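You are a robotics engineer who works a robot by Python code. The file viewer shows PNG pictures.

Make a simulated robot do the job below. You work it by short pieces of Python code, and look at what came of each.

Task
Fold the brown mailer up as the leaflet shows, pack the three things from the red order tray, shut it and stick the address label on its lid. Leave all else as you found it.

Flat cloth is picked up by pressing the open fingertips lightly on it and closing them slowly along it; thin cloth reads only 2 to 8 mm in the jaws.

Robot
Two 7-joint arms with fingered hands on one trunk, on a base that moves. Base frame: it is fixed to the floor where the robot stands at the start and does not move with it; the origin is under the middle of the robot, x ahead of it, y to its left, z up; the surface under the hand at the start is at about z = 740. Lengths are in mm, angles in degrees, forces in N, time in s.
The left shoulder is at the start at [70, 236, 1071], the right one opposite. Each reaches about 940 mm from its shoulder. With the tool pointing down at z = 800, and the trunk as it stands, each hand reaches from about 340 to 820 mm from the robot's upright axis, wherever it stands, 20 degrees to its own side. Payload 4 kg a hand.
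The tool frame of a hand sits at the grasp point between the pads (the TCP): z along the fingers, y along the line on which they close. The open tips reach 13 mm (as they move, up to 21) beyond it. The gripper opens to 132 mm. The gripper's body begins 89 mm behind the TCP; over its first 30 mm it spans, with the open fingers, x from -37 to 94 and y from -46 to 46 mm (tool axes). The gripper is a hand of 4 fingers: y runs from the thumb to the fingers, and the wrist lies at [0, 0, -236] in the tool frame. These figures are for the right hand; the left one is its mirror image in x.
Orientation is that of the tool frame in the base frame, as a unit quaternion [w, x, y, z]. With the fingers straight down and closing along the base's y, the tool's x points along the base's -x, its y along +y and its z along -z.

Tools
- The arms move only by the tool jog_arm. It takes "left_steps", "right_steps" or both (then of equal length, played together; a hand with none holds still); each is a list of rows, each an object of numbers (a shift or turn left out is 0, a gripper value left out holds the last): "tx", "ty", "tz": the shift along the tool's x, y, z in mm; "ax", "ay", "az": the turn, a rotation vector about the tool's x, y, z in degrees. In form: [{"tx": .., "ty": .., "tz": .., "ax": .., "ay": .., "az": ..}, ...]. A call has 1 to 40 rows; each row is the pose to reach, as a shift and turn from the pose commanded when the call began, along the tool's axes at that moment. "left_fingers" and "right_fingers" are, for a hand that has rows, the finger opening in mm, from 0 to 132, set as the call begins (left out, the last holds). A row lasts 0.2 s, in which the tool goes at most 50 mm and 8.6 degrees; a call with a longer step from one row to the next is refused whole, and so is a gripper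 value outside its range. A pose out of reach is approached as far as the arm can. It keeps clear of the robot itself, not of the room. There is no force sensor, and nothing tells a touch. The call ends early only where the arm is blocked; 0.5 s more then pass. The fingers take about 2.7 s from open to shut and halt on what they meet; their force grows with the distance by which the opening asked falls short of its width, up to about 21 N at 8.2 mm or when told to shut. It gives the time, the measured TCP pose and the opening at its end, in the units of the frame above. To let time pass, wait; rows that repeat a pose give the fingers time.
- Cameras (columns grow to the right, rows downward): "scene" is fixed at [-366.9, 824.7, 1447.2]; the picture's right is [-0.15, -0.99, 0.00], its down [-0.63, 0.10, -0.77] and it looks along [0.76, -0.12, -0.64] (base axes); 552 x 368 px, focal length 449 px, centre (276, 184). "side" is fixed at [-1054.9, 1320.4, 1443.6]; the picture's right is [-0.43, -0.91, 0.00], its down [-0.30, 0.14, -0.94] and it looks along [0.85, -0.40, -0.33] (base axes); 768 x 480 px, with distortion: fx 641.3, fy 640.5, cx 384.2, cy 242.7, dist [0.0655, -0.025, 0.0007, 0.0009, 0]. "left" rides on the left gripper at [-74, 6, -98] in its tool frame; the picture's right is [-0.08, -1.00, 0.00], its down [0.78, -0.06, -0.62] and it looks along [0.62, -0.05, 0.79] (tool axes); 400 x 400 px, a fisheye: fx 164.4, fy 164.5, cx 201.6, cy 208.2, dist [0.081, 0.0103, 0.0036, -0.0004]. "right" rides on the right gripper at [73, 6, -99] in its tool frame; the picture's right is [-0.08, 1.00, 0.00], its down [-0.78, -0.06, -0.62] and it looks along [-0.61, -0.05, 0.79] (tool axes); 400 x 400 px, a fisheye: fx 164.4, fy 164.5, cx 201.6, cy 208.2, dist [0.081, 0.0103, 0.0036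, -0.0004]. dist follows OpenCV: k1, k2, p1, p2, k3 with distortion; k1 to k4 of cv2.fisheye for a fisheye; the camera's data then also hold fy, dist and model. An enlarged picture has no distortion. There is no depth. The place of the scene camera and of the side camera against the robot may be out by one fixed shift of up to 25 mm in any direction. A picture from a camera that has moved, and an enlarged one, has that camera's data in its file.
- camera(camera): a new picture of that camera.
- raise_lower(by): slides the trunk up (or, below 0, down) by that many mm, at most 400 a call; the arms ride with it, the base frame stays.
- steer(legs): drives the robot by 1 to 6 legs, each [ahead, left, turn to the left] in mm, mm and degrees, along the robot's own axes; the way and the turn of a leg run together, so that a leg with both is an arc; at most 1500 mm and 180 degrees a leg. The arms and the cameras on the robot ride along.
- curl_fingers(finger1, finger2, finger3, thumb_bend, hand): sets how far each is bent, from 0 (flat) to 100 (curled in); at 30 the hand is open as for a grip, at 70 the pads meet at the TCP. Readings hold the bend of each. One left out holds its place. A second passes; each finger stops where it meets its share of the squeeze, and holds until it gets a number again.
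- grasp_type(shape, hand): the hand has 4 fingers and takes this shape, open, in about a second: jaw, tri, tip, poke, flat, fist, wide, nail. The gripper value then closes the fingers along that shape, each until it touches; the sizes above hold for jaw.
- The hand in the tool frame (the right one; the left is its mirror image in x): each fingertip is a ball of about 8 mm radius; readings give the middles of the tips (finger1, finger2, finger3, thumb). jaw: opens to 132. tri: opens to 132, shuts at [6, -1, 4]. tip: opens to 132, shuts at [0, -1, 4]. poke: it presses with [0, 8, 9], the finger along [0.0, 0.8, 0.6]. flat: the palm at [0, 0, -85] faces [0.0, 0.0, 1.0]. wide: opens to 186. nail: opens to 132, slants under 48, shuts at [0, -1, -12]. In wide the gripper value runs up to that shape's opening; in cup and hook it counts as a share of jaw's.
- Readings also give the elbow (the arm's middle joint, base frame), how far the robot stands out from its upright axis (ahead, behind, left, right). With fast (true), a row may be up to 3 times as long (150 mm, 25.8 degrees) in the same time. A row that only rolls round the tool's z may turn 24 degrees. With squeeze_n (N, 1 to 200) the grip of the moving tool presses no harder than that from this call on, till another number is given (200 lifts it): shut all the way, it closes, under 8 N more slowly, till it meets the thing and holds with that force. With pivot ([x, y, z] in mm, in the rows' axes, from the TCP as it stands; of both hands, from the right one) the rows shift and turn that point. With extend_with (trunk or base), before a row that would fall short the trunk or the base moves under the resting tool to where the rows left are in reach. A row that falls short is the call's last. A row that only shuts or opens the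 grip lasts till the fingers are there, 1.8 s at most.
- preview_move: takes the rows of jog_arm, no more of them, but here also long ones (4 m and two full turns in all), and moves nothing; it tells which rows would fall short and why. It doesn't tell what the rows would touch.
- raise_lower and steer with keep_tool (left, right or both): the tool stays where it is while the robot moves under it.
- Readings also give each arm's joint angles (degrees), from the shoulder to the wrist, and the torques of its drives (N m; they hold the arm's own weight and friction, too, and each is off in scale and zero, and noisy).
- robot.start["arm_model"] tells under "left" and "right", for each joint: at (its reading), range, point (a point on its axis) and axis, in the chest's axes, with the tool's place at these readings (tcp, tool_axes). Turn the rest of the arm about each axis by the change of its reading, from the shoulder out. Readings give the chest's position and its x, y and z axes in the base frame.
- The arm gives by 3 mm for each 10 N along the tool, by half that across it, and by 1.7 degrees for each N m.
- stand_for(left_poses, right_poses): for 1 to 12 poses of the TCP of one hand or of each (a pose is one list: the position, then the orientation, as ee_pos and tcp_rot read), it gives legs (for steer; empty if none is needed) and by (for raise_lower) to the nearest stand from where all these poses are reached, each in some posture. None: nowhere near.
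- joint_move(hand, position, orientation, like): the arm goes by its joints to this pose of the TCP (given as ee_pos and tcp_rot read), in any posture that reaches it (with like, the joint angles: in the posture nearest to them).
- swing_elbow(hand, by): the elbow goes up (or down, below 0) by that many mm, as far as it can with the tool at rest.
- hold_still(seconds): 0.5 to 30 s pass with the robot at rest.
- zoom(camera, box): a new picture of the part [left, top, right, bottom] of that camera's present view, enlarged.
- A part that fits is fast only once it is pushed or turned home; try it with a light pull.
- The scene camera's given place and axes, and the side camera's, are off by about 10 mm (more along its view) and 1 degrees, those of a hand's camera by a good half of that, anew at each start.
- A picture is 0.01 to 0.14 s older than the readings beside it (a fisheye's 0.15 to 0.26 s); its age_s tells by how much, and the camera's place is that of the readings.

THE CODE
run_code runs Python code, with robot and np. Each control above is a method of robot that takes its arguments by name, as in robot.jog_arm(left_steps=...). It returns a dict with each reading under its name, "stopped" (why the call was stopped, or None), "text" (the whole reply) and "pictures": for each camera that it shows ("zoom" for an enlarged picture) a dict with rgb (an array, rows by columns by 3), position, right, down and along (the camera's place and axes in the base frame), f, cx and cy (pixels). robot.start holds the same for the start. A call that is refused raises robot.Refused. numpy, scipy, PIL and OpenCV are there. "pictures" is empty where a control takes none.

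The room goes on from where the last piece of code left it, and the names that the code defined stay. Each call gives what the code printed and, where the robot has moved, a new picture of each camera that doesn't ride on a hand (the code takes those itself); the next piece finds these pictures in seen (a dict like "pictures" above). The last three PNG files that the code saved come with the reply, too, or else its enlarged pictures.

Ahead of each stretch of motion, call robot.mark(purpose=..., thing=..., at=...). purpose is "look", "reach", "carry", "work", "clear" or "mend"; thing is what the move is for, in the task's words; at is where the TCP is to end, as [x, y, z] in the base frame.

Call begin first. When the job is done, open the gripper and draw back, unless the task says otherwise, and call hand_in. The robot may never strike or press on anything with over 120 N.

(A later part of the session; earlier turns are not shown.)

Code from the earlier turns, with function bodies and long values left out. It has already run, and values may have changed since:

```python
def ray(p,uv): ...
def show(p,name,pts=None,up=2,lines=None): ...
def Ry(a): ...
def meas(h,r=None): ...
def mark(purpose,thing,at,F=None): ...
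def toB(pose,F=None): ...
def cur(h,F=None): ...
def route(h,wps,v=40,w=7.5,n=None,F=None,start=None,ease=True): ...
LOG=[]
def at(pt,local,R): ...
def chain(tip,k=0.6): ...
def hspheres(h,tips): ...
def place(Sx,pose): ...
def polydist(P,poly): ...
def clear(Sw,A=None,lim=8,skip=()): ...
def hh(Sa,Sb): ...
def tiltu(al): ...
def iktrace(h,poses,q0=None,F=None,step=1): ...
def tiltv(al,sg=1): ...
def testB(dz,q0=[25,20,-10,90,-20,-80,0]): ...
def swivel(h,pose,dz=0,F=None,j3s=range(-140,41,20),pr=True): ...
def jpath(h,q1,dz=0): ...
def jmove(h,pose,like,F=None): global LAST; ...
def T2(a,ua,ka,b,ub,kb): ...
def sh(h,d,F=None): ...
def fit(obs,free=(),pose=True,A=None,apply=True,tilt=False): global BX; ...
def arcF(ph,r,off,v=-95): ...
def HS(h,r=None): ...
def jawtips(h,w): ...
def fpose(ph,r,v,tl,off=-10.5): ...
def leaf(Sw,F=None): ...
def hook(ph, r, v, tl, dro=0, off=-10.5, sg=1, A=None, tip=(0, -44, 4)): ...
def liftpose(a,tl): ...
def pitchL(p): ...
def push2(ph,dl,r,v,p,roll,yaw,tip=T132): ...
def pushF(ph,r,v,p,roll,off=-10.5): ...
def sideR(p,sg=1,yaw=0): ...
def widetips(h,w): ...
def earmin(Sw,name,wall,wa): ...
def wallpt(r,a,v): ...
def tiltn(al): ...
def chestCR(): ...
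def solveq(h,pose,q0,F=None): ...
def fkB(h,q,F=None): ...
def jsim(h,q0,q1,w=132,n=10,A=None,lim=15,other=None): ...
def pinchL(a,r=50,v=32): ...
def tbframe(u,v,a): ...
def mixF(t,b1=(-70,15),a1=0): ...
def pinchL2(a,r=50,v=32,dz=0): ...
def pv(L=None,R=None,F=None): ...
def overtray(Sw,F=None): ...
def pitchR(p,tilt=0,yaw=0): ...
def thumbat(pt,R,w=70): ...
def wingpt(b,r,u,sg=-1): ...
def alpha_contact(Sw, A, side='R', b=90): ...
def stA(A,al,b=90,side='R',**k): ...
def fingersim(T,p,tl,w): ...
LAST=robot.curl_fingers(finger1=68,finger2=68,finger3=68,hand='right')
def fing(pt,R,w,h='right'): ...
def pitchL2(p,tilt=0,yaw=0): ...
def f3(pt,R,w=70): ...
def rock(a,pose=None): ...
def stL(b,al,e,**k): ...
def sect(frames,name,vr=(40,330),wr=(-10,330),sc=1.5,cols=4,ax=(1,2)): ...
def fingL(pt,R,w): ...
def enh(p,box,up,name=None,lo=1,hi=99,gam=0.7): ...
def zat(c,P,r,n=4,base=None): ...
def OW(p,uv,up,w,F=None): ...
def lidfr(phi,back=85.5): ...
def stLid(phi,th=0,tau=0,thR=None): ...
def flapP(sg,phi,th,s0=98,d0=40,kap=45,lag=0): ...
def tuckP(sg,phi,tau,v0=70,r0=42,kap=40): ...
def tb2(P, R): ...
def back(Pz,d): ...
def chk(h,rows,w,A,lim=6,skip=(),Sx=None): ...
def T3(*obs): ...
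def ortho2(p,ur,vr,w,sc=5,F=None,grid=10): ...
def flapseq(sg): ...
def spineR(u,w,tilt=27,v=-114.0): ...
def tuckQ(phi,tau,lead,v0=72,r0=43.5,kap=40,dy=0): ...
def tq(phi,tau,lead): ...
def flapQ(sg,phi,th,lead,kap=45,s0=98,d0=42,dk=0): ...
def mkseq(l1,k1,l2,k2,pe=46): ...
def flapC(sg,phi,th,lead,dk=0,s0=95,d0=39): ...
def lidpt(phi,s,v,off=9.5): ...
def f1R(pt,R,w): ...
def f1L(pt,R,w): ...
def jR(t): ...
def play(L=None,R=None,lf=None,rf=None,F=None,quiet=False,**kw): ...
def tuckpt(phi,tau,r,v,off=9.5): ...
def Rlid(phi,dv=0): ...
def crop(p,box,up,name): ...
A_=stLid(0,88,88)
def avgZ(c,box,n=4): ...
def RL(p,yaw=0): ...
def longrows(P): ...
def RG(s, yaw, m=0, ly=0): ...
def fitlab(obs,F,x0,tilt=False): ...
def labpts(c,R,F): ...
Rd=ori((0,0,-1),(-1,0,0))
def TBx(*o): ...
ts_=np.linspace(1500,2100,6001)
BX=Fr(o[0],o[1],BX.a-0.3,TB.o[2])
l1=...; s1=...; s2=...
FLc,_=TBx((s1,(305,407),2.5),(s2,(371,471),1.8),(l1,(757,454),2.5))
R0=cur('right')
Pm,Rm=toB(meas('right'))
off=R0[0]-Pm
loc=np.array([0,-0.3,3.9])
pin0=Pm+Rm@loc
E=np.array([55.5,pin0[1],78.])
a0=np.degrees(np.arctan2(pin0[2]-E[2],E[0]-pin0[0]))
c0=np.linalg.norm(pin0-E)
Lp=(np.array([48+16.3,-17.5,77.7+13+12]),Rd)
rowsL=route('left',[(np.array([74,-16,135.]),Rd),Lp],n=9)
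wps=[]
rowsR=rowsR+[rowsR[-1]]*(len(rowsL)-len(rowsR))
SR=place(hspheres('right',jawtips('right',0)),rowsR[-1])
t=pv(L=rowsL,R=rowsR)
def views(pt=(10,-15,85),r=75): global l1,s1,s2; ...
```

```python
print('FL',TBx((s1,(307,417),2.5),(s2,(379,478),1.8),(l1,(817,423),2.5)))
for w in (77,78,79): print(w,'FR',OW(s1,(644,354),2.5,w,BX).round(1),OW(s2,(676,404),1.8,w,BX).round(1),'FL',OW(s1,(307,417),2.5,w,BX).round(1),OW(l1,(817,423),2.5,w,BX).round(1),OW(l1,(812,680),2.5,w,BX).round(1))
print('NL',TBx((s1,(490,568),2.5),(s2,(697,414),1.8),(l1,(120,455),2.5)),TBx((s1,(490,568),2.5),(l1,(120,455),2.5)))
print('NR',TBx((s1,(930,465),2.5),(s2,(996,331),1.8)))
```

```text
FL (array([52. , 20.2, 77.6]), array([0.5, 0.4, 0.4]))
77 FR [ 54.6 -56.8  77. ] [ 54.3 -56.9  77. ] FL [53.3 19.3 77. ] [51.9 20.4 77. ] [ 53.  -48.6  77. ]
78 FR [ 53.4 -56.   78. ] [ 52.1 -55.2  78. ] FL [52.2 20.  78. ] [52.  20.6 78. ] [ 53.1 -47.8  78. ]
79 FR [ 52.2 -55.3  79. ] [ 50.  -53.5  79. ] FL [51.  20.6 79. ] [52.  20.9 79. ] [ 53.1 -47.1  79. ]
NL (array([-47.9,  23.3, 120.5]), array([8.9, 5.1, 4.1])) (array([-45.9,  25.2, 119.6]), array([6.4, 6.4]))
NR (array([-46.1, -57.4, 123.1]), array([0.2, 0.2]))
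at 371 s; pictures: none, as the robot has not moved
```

```python
R0=cur('right');L0=cur('left')
rowsR=[(R0[0]+np.array([4,-2.4,0])*f,R0[1]) for f in (.45,.85,1,1,1,1,1,1)]
wc=77.5+13
rowsL=[(np.array([63.5,-21.0,w])*f+np.r_[L0[0][:2],w]*(1-f),Rd) for f,w in ((.4,101),(.8,98.5),(1,96),(1,93),(1,90.5),(1,88.5),(1,wc-3),(1,wc-3))]
mark('work','address label',rowsL[-1][0])
play(L=rowsL,R=rowsR);views(r=95)
```

```text
left tcp [ 63.3 -21.5  89.9] err [-0.2 -0.5  2.4] [-0.2  0.  -0. ] w 16.0 q [  94   16 -113   80  -69    7  -35] elb [-132.  163.  502.]
   tips [[47.2, 1.7, 84.7], [47.5, -21.3, 84.3], [47.1, -44.1, 84.9], [79.6, -21.7, 87.1]]
right tcp [-38.  -20.1 114.6] err [-1.8  3.1 -0.1] [-0.1 -0.3 -0. ] w 12.6 q [  7   5 -74 108  64 -38   4] elb [-334. -418.  146.]
   tips [[-36.8, 2.2, 126.1], [-30.5, -18.3, 117.2], [-19.3, -39.1, 117.3], [-39.3, -18.6, 108.6]]
at 373 s; pictures: scene, side, a.png, b.png, c.png
```

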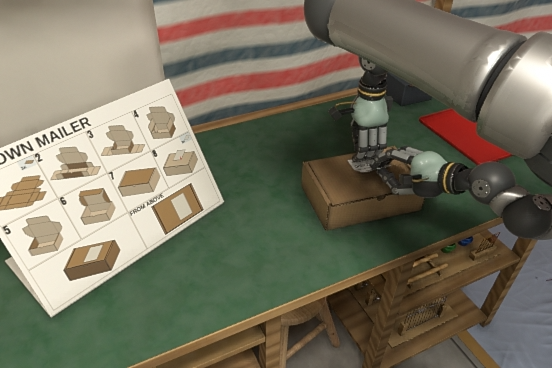

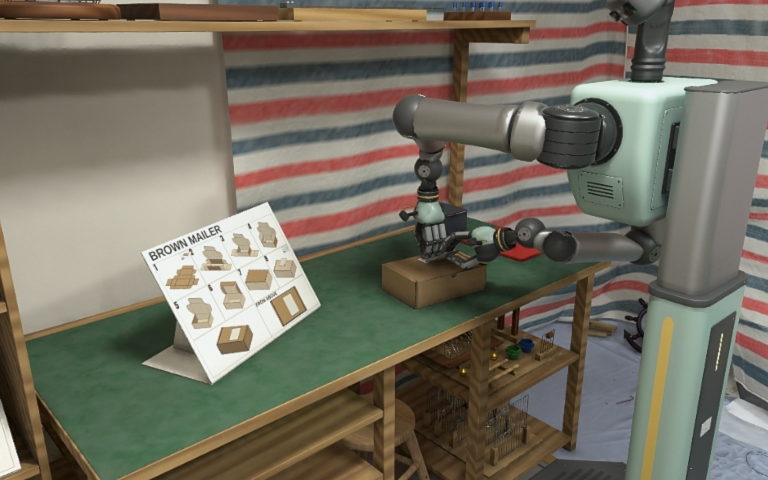

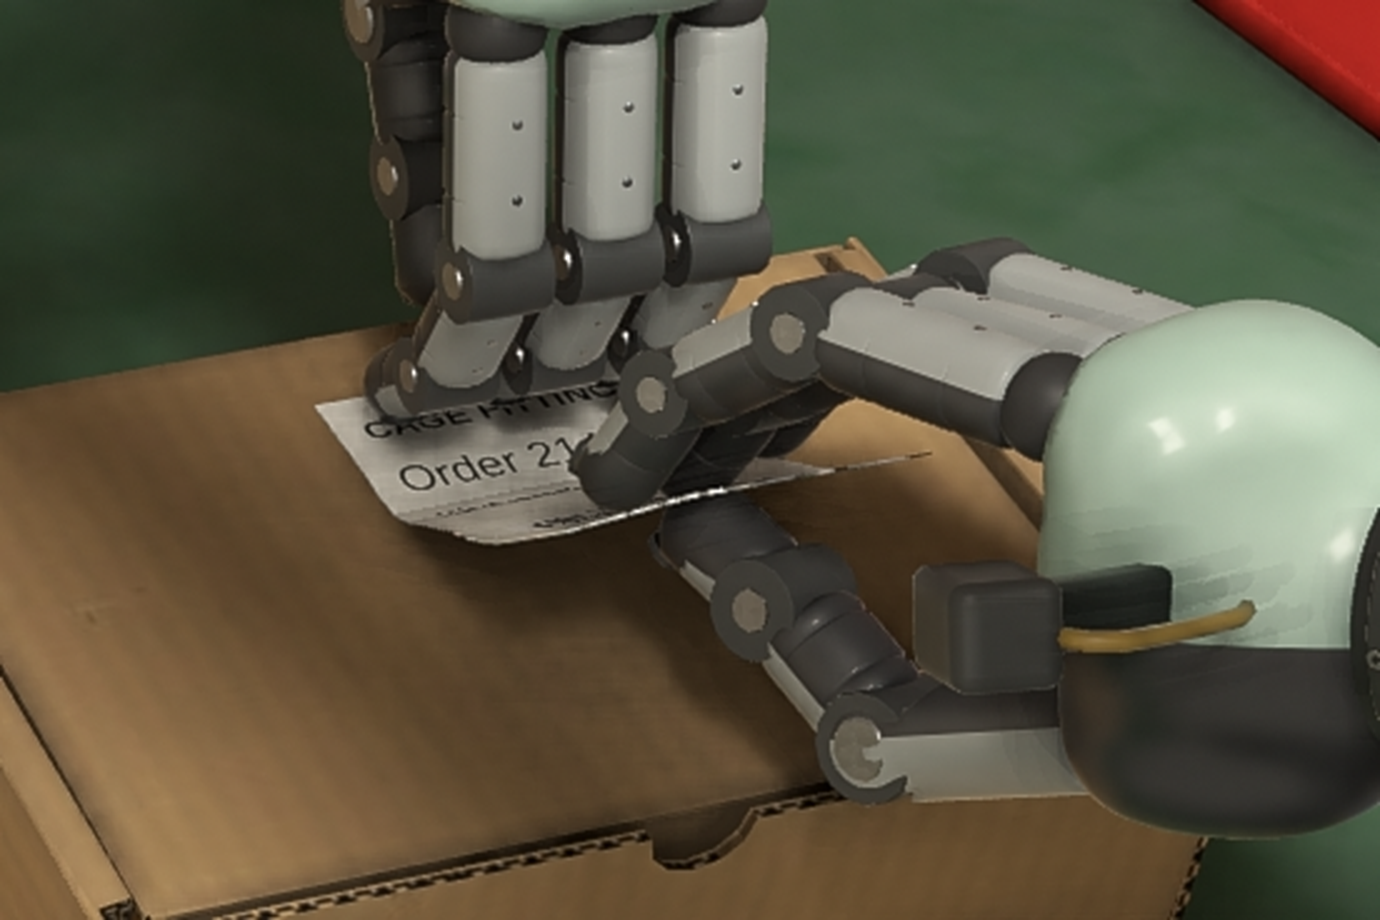

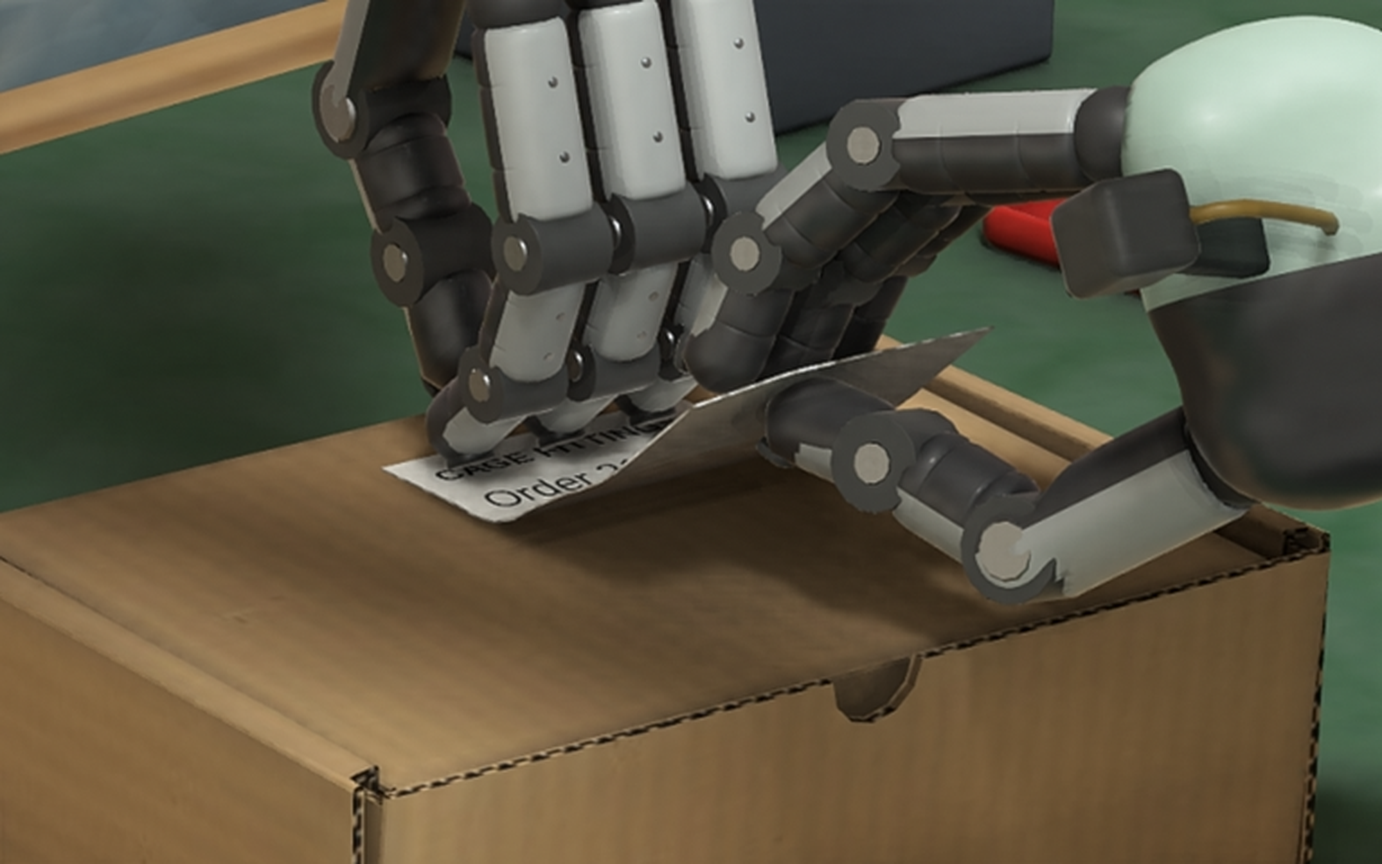

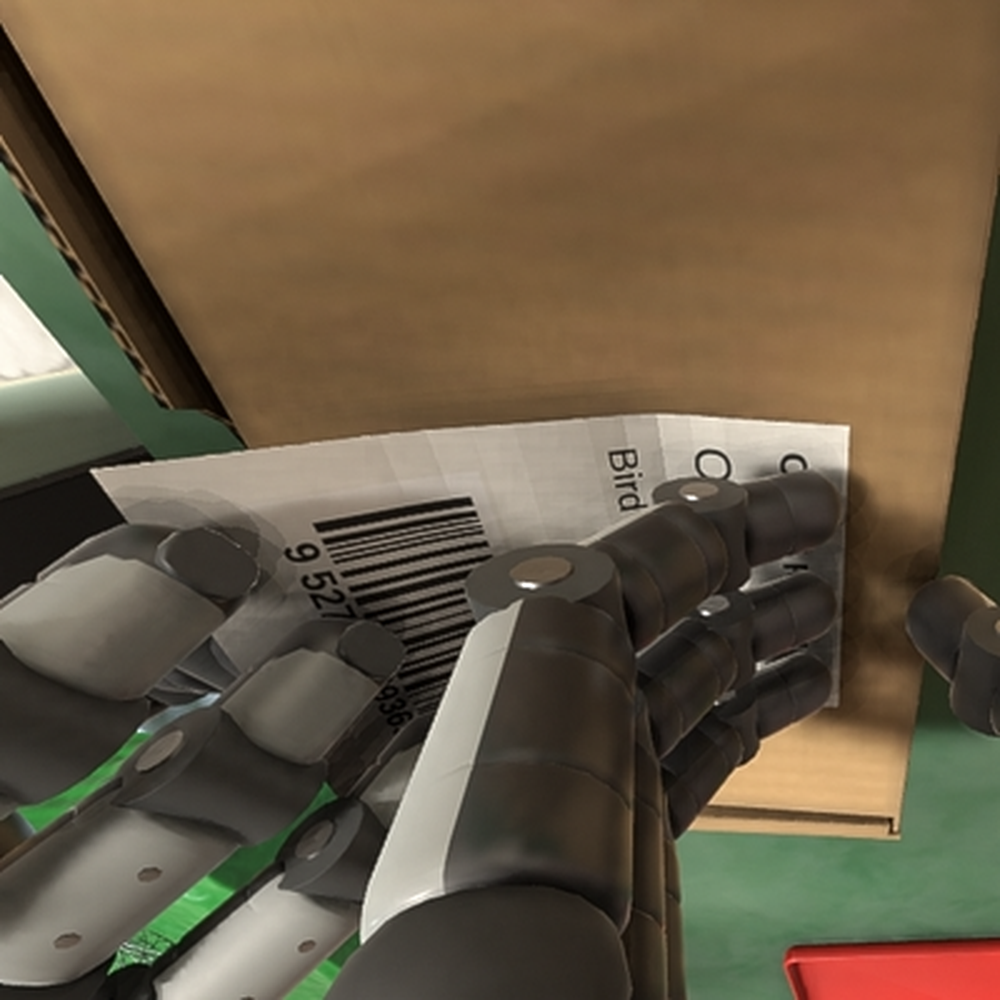

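```python
print('FL',TBx((s1,(315,405),2.5),(s2,(383,468),1.8),(l1,(850,426),2.5)),'FR',OW(l1,(838,705),2.5,77.5,BX).round(1))
R0=cur('right');P,R_=R0
rowsR=[(P+[0,0,2],R_),(P+[-1,0,4.5],R_)]+route('right',[(P+[-22,-3,6],R_),(P+[-50,-14,12],R_),(P+[-75,-40,28],R_)],v=16,start=(P+[-1,0,4.5],R_))
SL=place(hspheres('left',jawtips('left',16)),cur('left'))
for b in rowsR:
    SR=place(hspheres('right',jawtips('right',16)),b);print(b[0].round(0),clear(SR,A_,lim=15),hh(SL,SR))
t=pv(R=rowsR);print(t)
if 'every row' in t:
    mark('clear','address label',rowsR[-1][0])
    play(R=rowsR,rf=16);views(r=95)
```

```text
FL (array([54.6, 17. , 78.2]), array([0.4, 0.3, 0.2])) FR [ 54.9 -57.9  77.5]
[-36. -23. 117.] {'front': ('th', 3.9), 'lid': ('th', 2.0), 'tuck': ('th', 2.1)} ('f3', 'tip3', 17.5)
[-37. -23. 119.] {'front': ('th', 6.5), 'lid': ('th', 4.5), 'tuck': ('th', 4.5)} ('f3', 'tip3', 18.2)
[-43. -24. 120.] {'front': ('th', 6.3), 'lid': ('th', 5.4), 'tuck': ('th', 5.5)} ('f3', 'tip3', 23.9)
[-55. -25. 120.] {'front': ('th', 7.3), 'lid': ('th', 8.6), 'tuck': ('th', 8.6)} ('f3', 'tip3', 35.7)
[-68. -29. 122.] {'front': ('th', 11.5)} ('f3', 'tip3', 49.4)
[-81. -34. 125.] {} ('f3', 'tip3', 62.9)
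[-92. -41. 129.] {} ('f3', 'tip3', 74.9)
[-101.  -50.  134.] {} ('f3', 'tip3', 86.5)
[-108.  -59.  140.] {} ('f3', 'tip3', 96.3)
[-111.  -63.  143.] {} ('f3', 'tip3', 100.9)
every row is in reach
left tcp [ 63.8 -18.5  88.9] err [0.3 2.5 1.4] [-0.2  0.  -0.1] w 16.1 q [  94   16 -113   80  -69    8  -35] elb [-133.  162.  502.]
   tips [[47.8, 4.7, 83.7], [48.0, -18.3, 83.3], [47.6, -41.1, 83.9], [80.1, -18.7, 86.1]]
right tcp [-112.1  -59.5  142.4] err [-0.9  3.7 -0.3] [-0.1 -0.2  0. ] w 15.4 q [ -9   5 -74 123  69 -29 -14] elb [-429. -434.  142.]
   tips [[-108.0, -37.5, 160.3], [-99.5, -58.4, 154.0], [-92.1, -79.5, 150.4], [-117.4, -56.6, 125.2]]
at 375 s; pictures: scene, side, a.png, b.png, c.png
```

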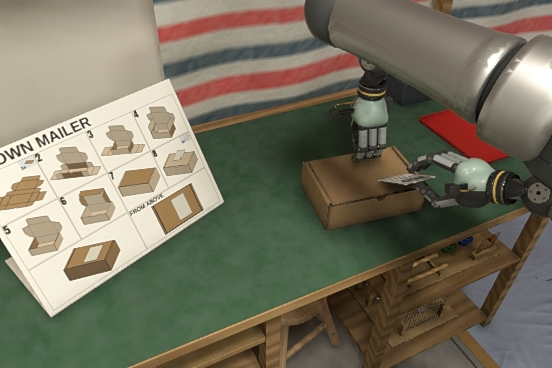

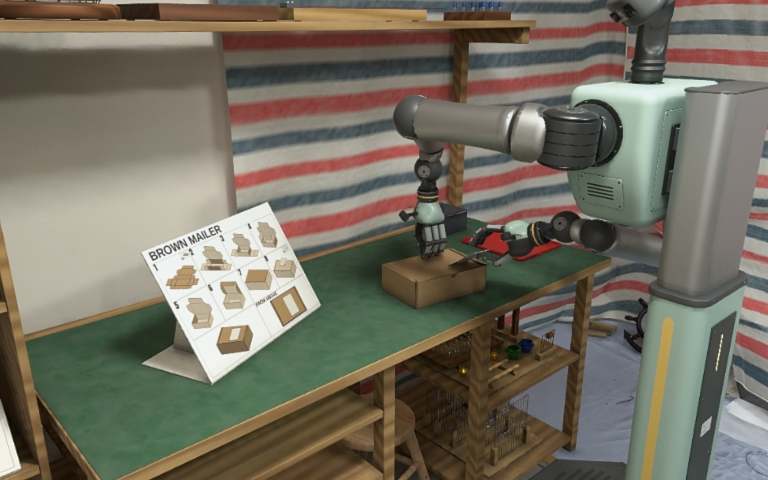

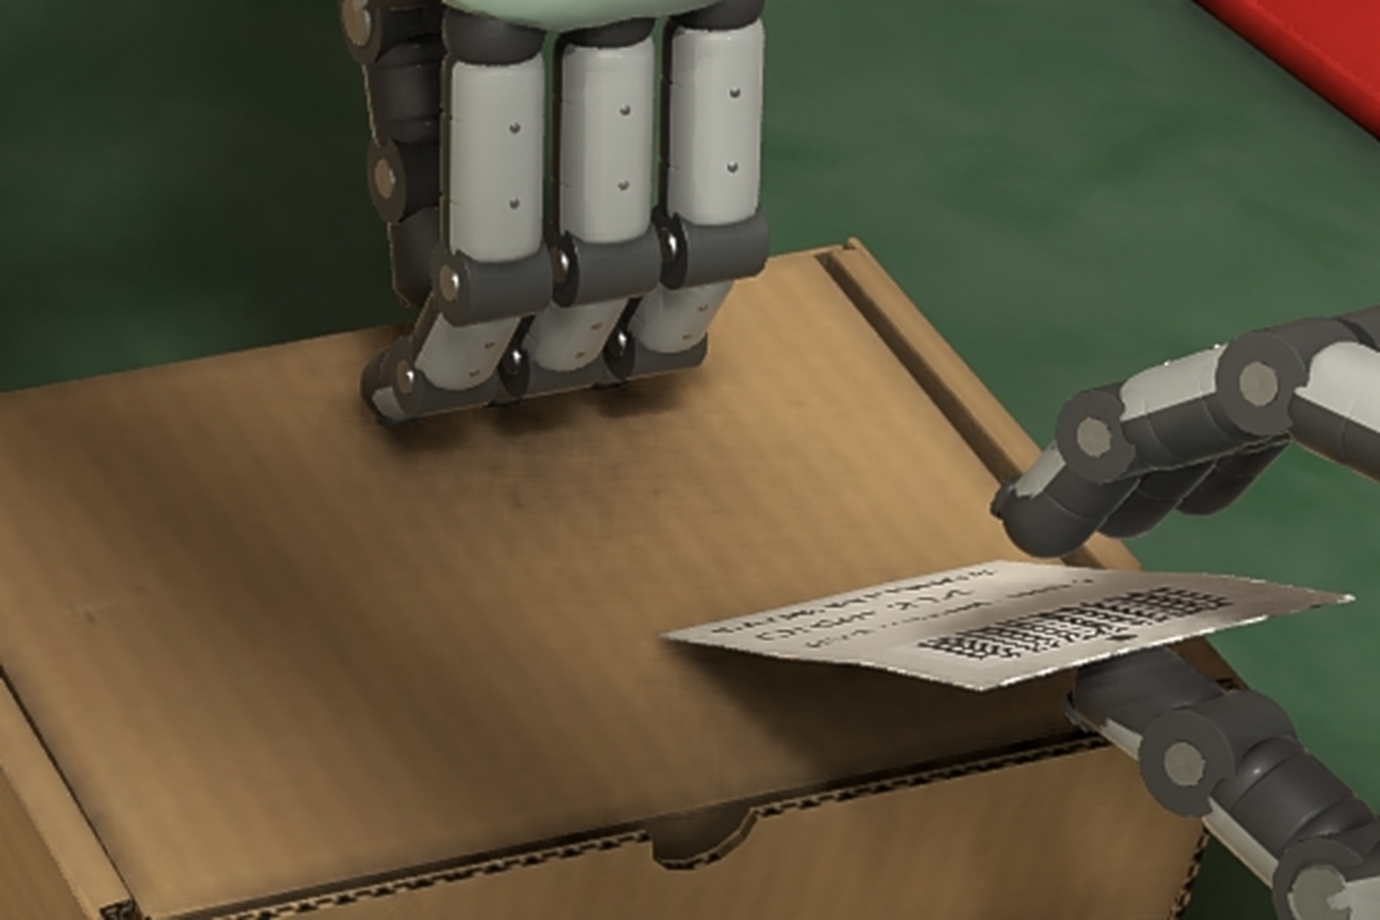

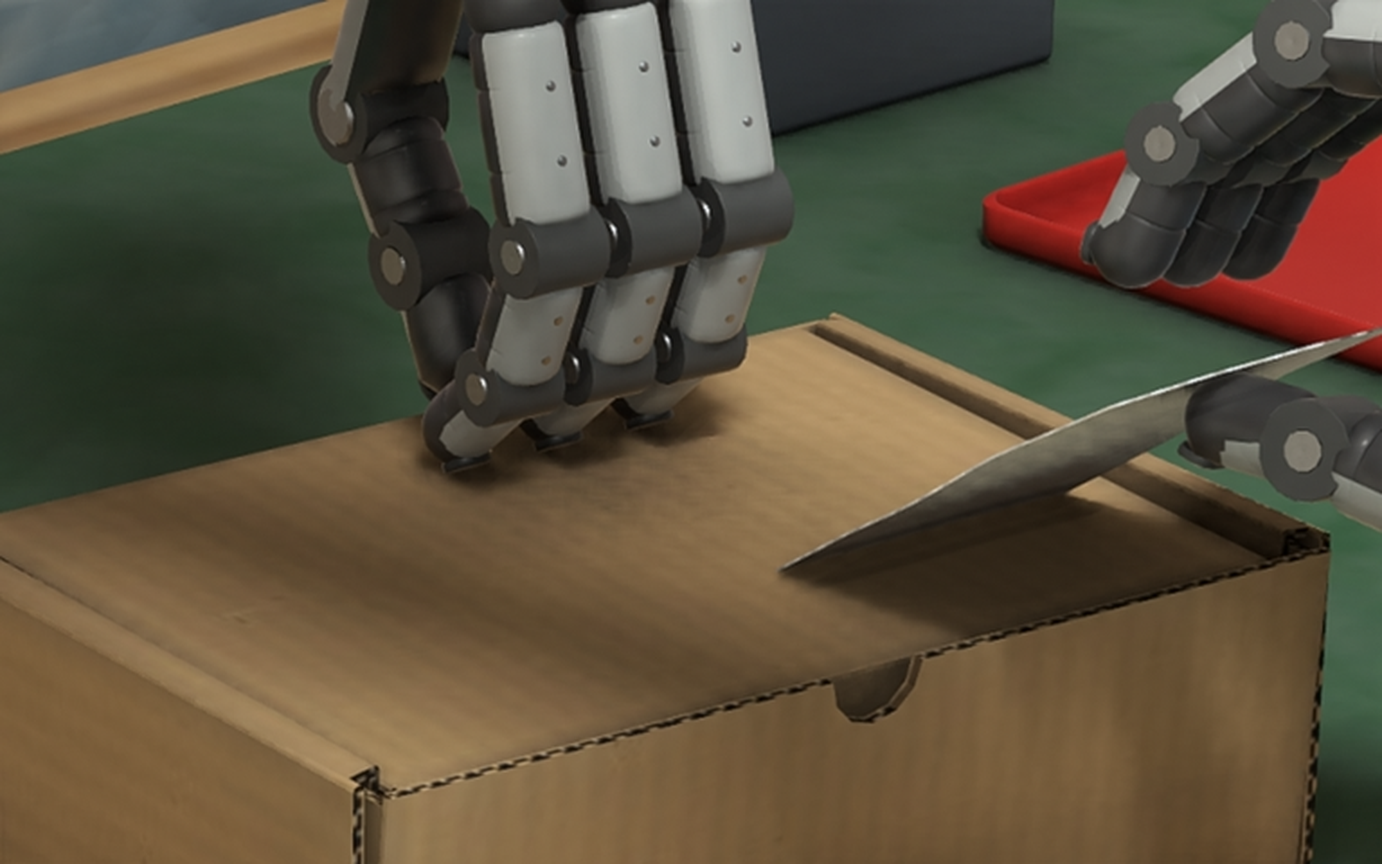

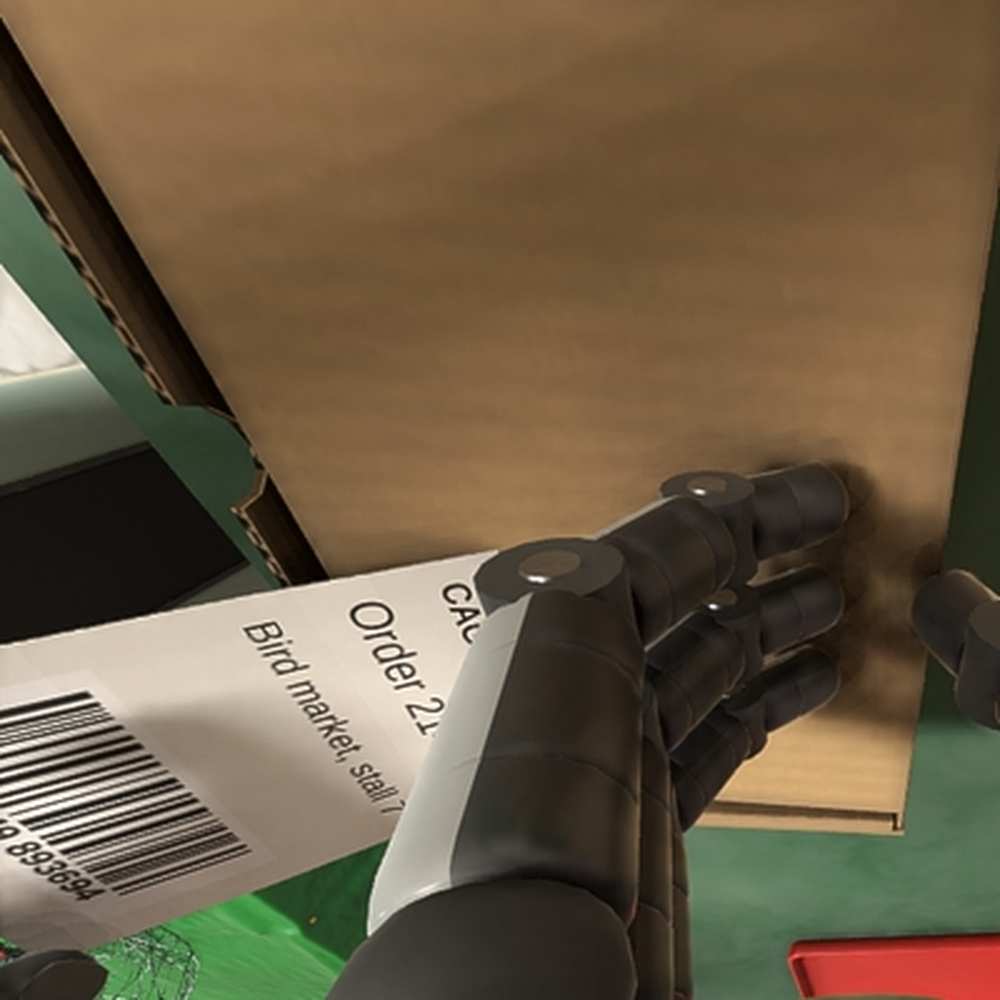

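```python
r1=zat('right',BX.w((-105,-57,130)),55,n=3);show(r1,'a.png',None,2.5)
s3=avgZ('side',[440,240,500,278],3);show(s3,'b.png',None,1.8)
r2=zat('right',BX.w((-70,-57,110)),100,n=2);show(r2,'c.png',None,2.5)
print('FL',TBx((s1,(660,637),2.5),(s2,(780,573),1.8)),OW(s1,(660,637),2.5,74.5,BX).round(1),'FR',OW(s1,(1000,561),2.5,74.5,BX).round(1),TBx((s1,(1000,561),2.5),(s2,(1068,491),1.8)))
print('NL',TBx((s1,(983,689),2.5),(s2,(1103,411),1.8)))
for r in LOG[-3:]: print(r['left_joint torques'],r['left_fingertips'],r['left_bend'])
print(LAST['right_fingertips'])
```

```text
FL (array([-26.8, -20.6,  74. ]), array([0.2, 0.2])) [-27.2 -20.1  74.5] FR [-23.9 -95.9  74.5] (array([-24.6, -95.6,  75. ]), array([0.2, 0.2]))
NL (array([-118.7,  -24.2,  135.5]), array([1.1, 1.1]))
[31.96, 0.34, 5.5, -1.44, -0.17, 0.07, -0.05] [[-23.2, 16.1, 5.2], [-0.2, 15.8, 5.7], [22.6, 16.2, 5.1], [0.2, -16.3, 2.8]] [65.0, 65.0, 65.0, 65.0]
[27.48, -0.21, 4.04, -2.43, 0.04, -0.34, -0.08] [[-23.2, 16.1, 5.2], [-0.2, 15.8, 5.7], [22.6, 16.2, 5.1], [0.2, -16.3, 2.8]] [65.0, 65.0, 65.0, 65.0]
[27.6, -0.8, 4.46, -1.49, 0.18, 0.04, 0.02] [[-23.2, 16.1, 5.2], [-0.2, 15.8, 5.7], [22.6, 16.2, 5.1], [0.2, -16.3, 2.8]] [65.0, 65.0, 65.0, 65.0]
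[[23.0, 16.3, 4.9], [-0.4, 16.0, 6.1], [-23.0, 17.6, 5.3], [0.3, -17.9, 3.8]]
at 375 s; pictures: a.png, b.png, c.png
```

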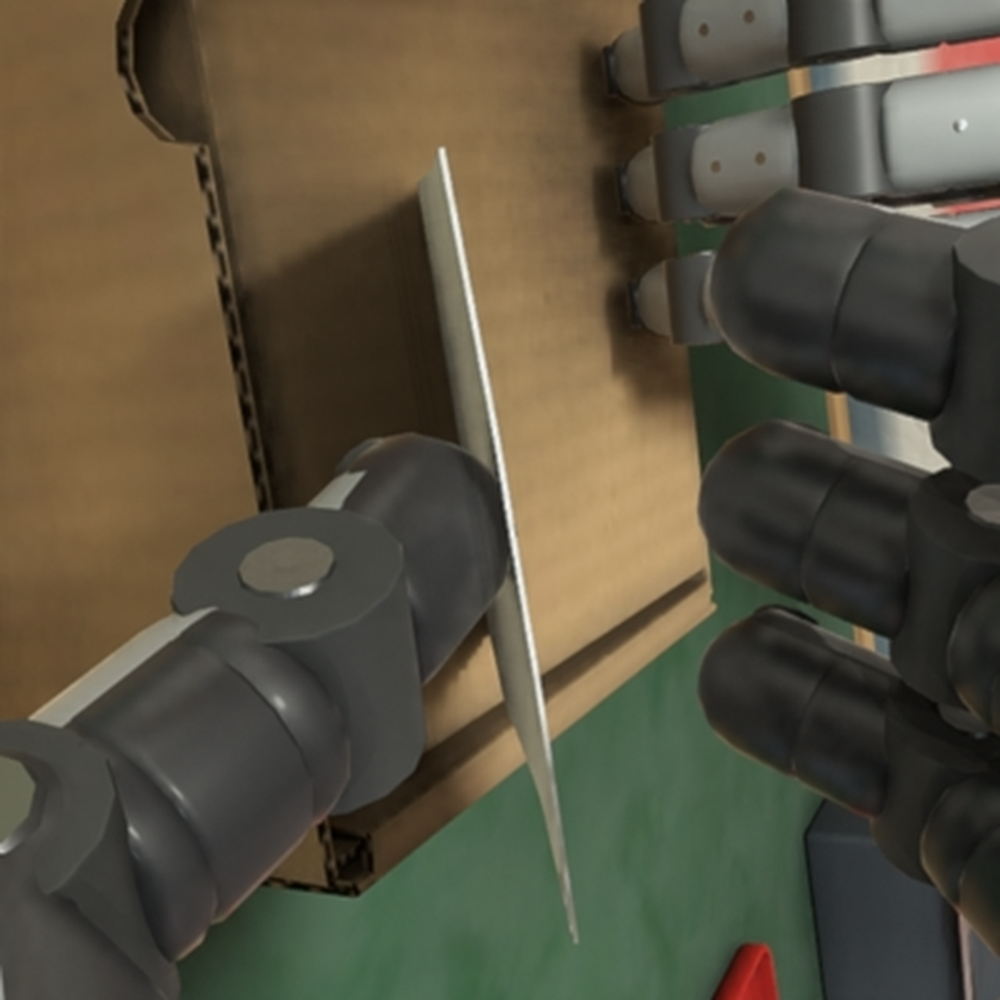

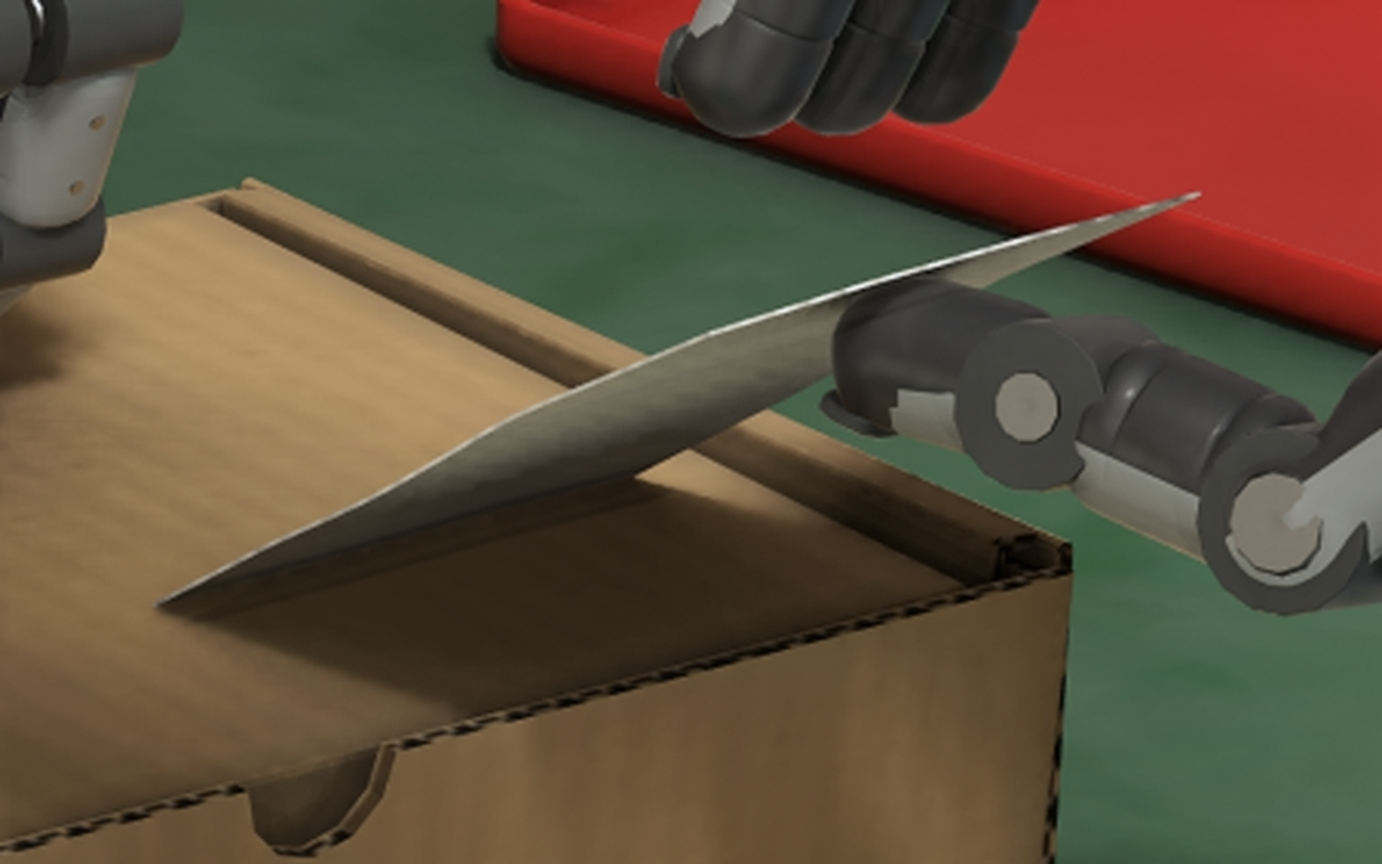

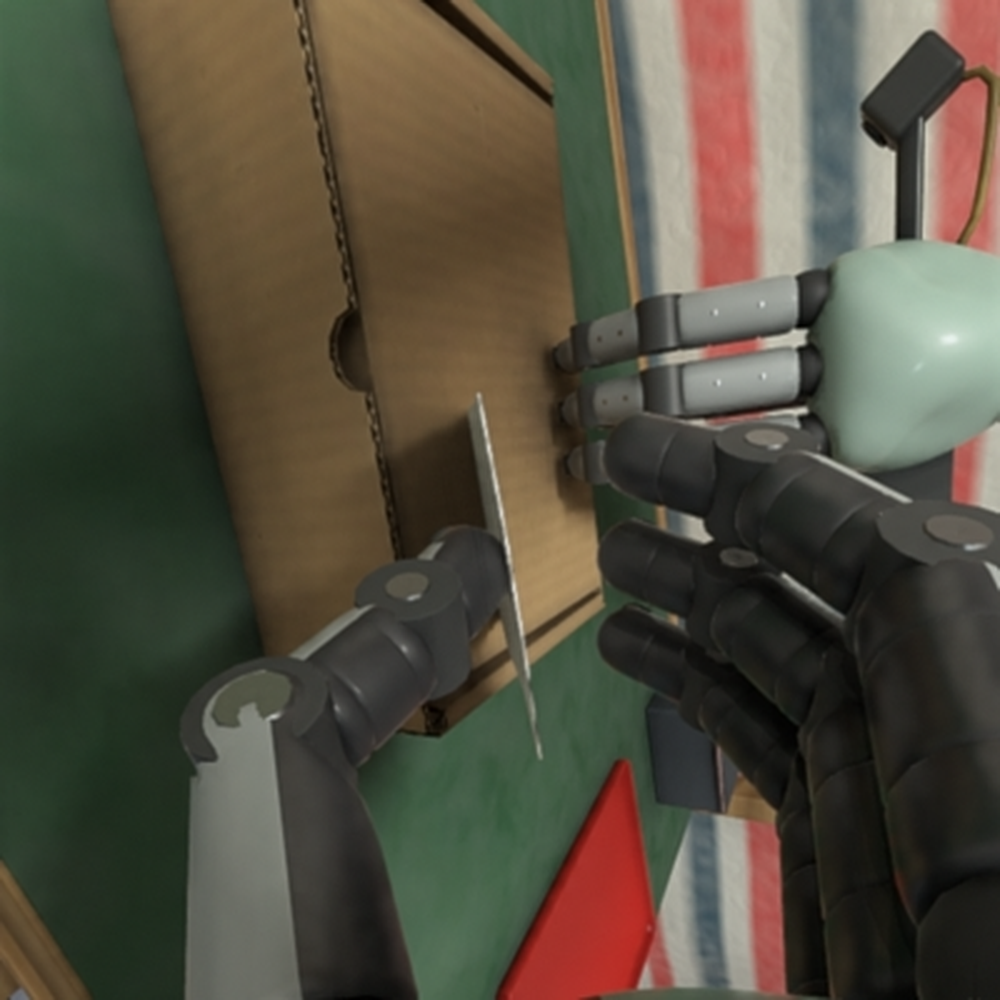

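```python
print('dot',OW(s1,(1122,637),2.5,133,BX).round(1),OW(s1,(983,689),2.5,135.5,BX).round(1),OW(s1,(1355,597),2.5,135.5,BX).round(1))
print(np.round(cur('right')[1],2))
mark('mend','address label',(-36,-23,120))
r=robot.curl_fingers(finger2=77,hand='right');LAST.update({k:v for k,v in r.items() if k!='pictures'})
print(r['right_bend'],r['right_fingertips'],r['stopped'])
r1=zat('right',BX.w((-105,-57,130)),55,n=3);show(r1,'a.png',None,2.5)
s1=avgZ('scene',[340,140,460,220],3);show(s1,'b.png',None,2.5)
s2=avgZ('side',[410,230,510,293],3);show(s2,'c.png',None,1.8)
for w in (100,132): print(np.round(chain(list(jawtips('left',w)[1])+[True]),0).tolist())
```

```text
dot [-111.   -57.8  133. ] [-119.6  -24.9  135.5] [-114.8 -101.6  135.5]
[[-0.32  0.47  0.82]
 [ 0.91 -0.06  0.4 ]
 [ 0.24  0.88 -0.41]]
[65.0, 76.0, 65.0, 65.0] [[23.0, 16.3, 4.9], [0.3, -2.0, -2.4], [-23.0, 17.6, 5.3], [0.6, -17.2, 3.8]] None
[[0.0, 27.0, -89.0], [0.0, 61.0, -49.0], [0.0, 64.0, -16.0], [0.0, 58.0, 5.0]]
[[0.0, 27.0, -89.0], [0.0, 59.0, -48.0], [0.0, 71.0, -17.0], [0.0, 74.0, 5.0]]
at 377 s; pictures: scene, side, a.png, b.png, c.png
```

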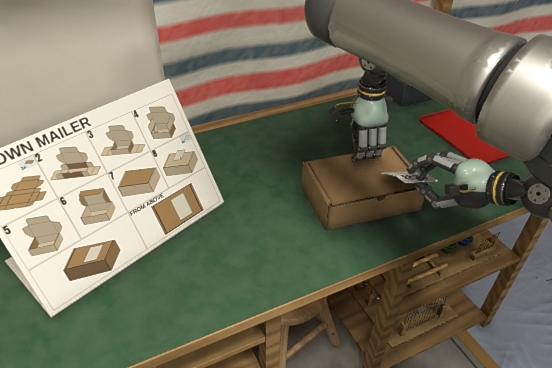

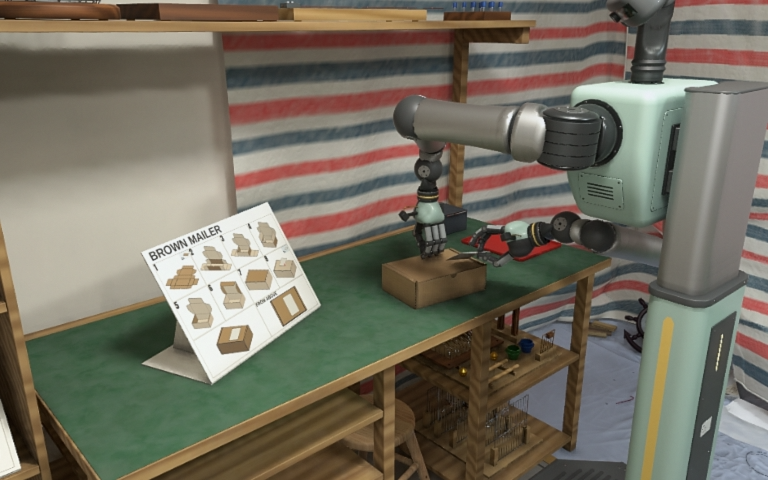

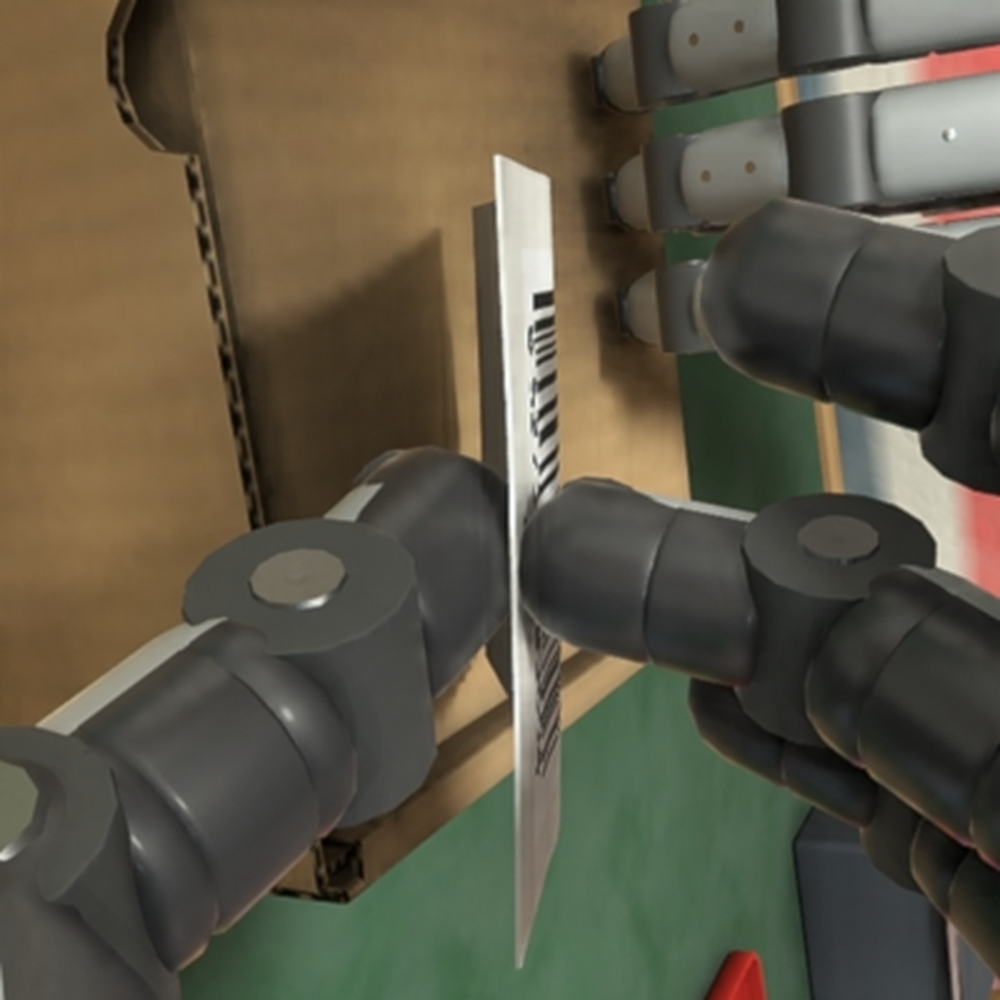

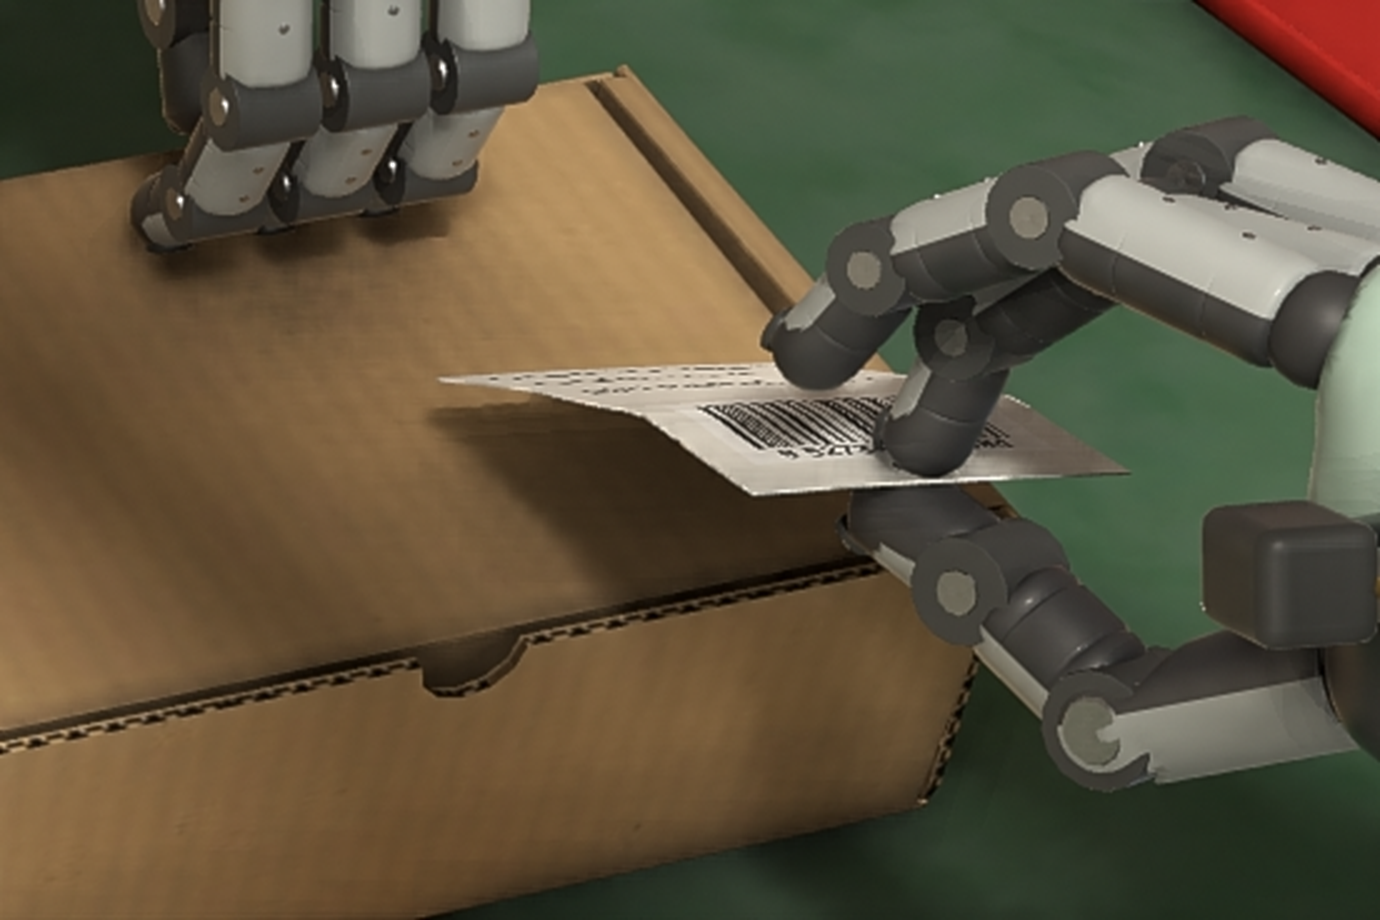

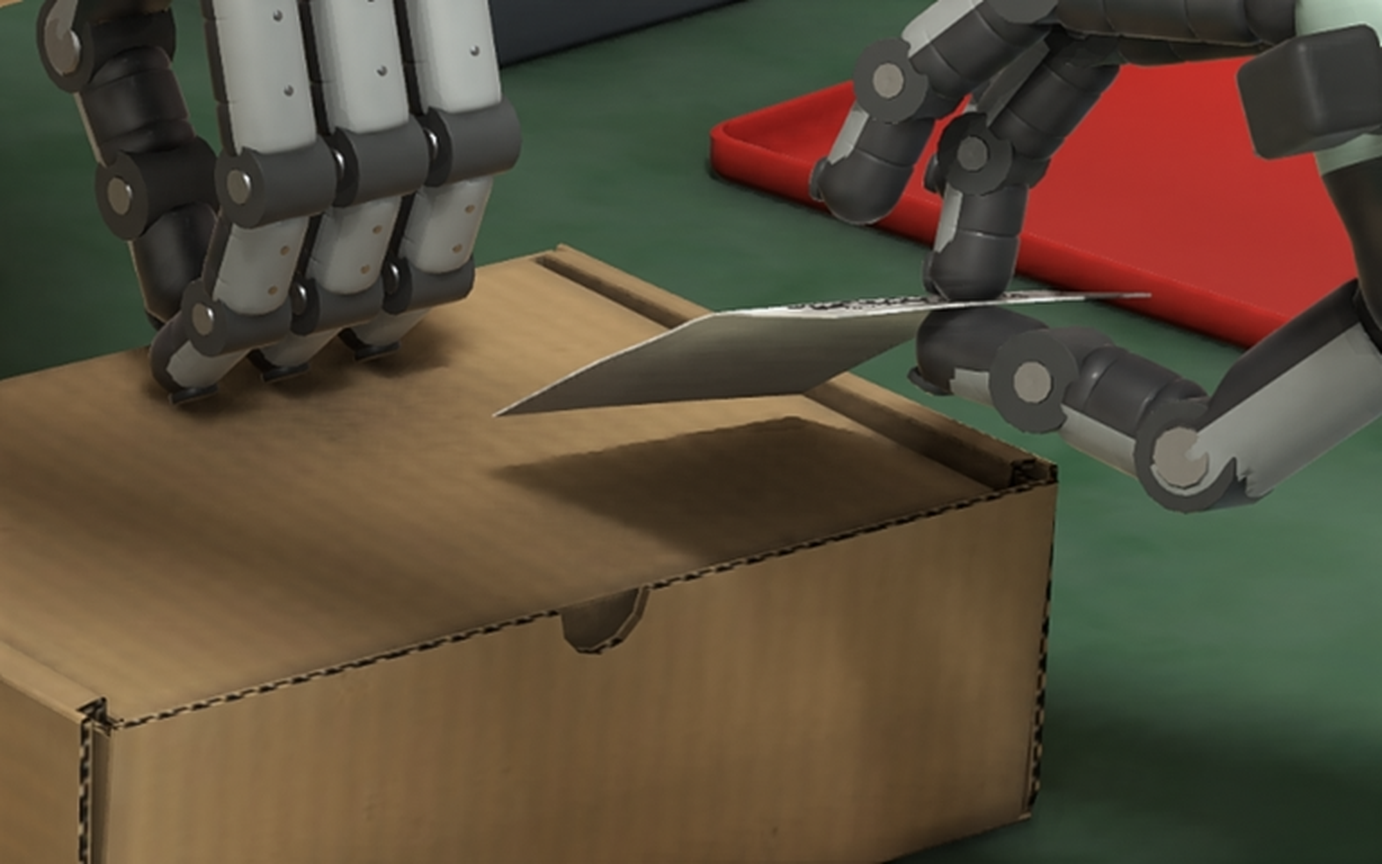

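```python
FLc,_=TBx((s1,(438,379),2.5),(s2,(493,416),1.8));print('FL',FLc,_,TBx((s1,(438,379),2.5),(s2,(493,416),1.8),(r1,(474,207),2.5)))
NLc,_=TBx((s1,(753,495),2.5),(s2,(838,316),1.8),(r1,(495,155),2.5));print('NL',NLc,_,TBx((s1,(753,495),2.5),(s2,(838,316),1.8)))
NRc,_=TBx((s1,(1130,472),2.5),(s2,(1152,295),1.8),(r1,(518,967),2.5));print('NR',NRc,_,TBx((s1,(1130,472),2.5),(s2,(1152,295),1.8)))
o,d=ray(s2,(806/1.8-.5,393/1.8-.5));Q=np.array([BX.b(o+d*t) for t in ts_]);dd=np.linalg.norm(Q-FLc,axis=1)
for i in np.where(np.diff(np.sign(dd-75.5)))[0]: print('FR cand',Q[i].round(1))
print('kinkL',TBx((s1,(640,414),2.5),(s2,(715,314),1.8)))
print(toB(meas('right'))[0],cur('right')[0])
```

```text
FL [-20.  -22.4  89.8] [0.3 0.3] (array([-20.6, -22.3,  88.5]), array([1.3, 1.5, 2.8]))
NL [-120.1  -23.3  141.7] [0.5 0.3 0.7] (array([-120.7,  -22.9,  141.7]), array([0., 0.]))
NR [-123.2  -98.4  133.1] [0.9 1.3 2.2] (array([-122.8,  -98.8,  131.5]), array([0.1, 0.1]))
FR cand [-89.1 -42.9 112.3]
FR cand [-25.9 -97.1  81.4]
kinkL (array([-84.2, -23.3, 130.9]), array([0.3, 0.3]))
[-114.3   -60.1   141.05] [-111.21  -63.17  142.8 ]
at 377 s; pictures: none, as the robot has not moved
```

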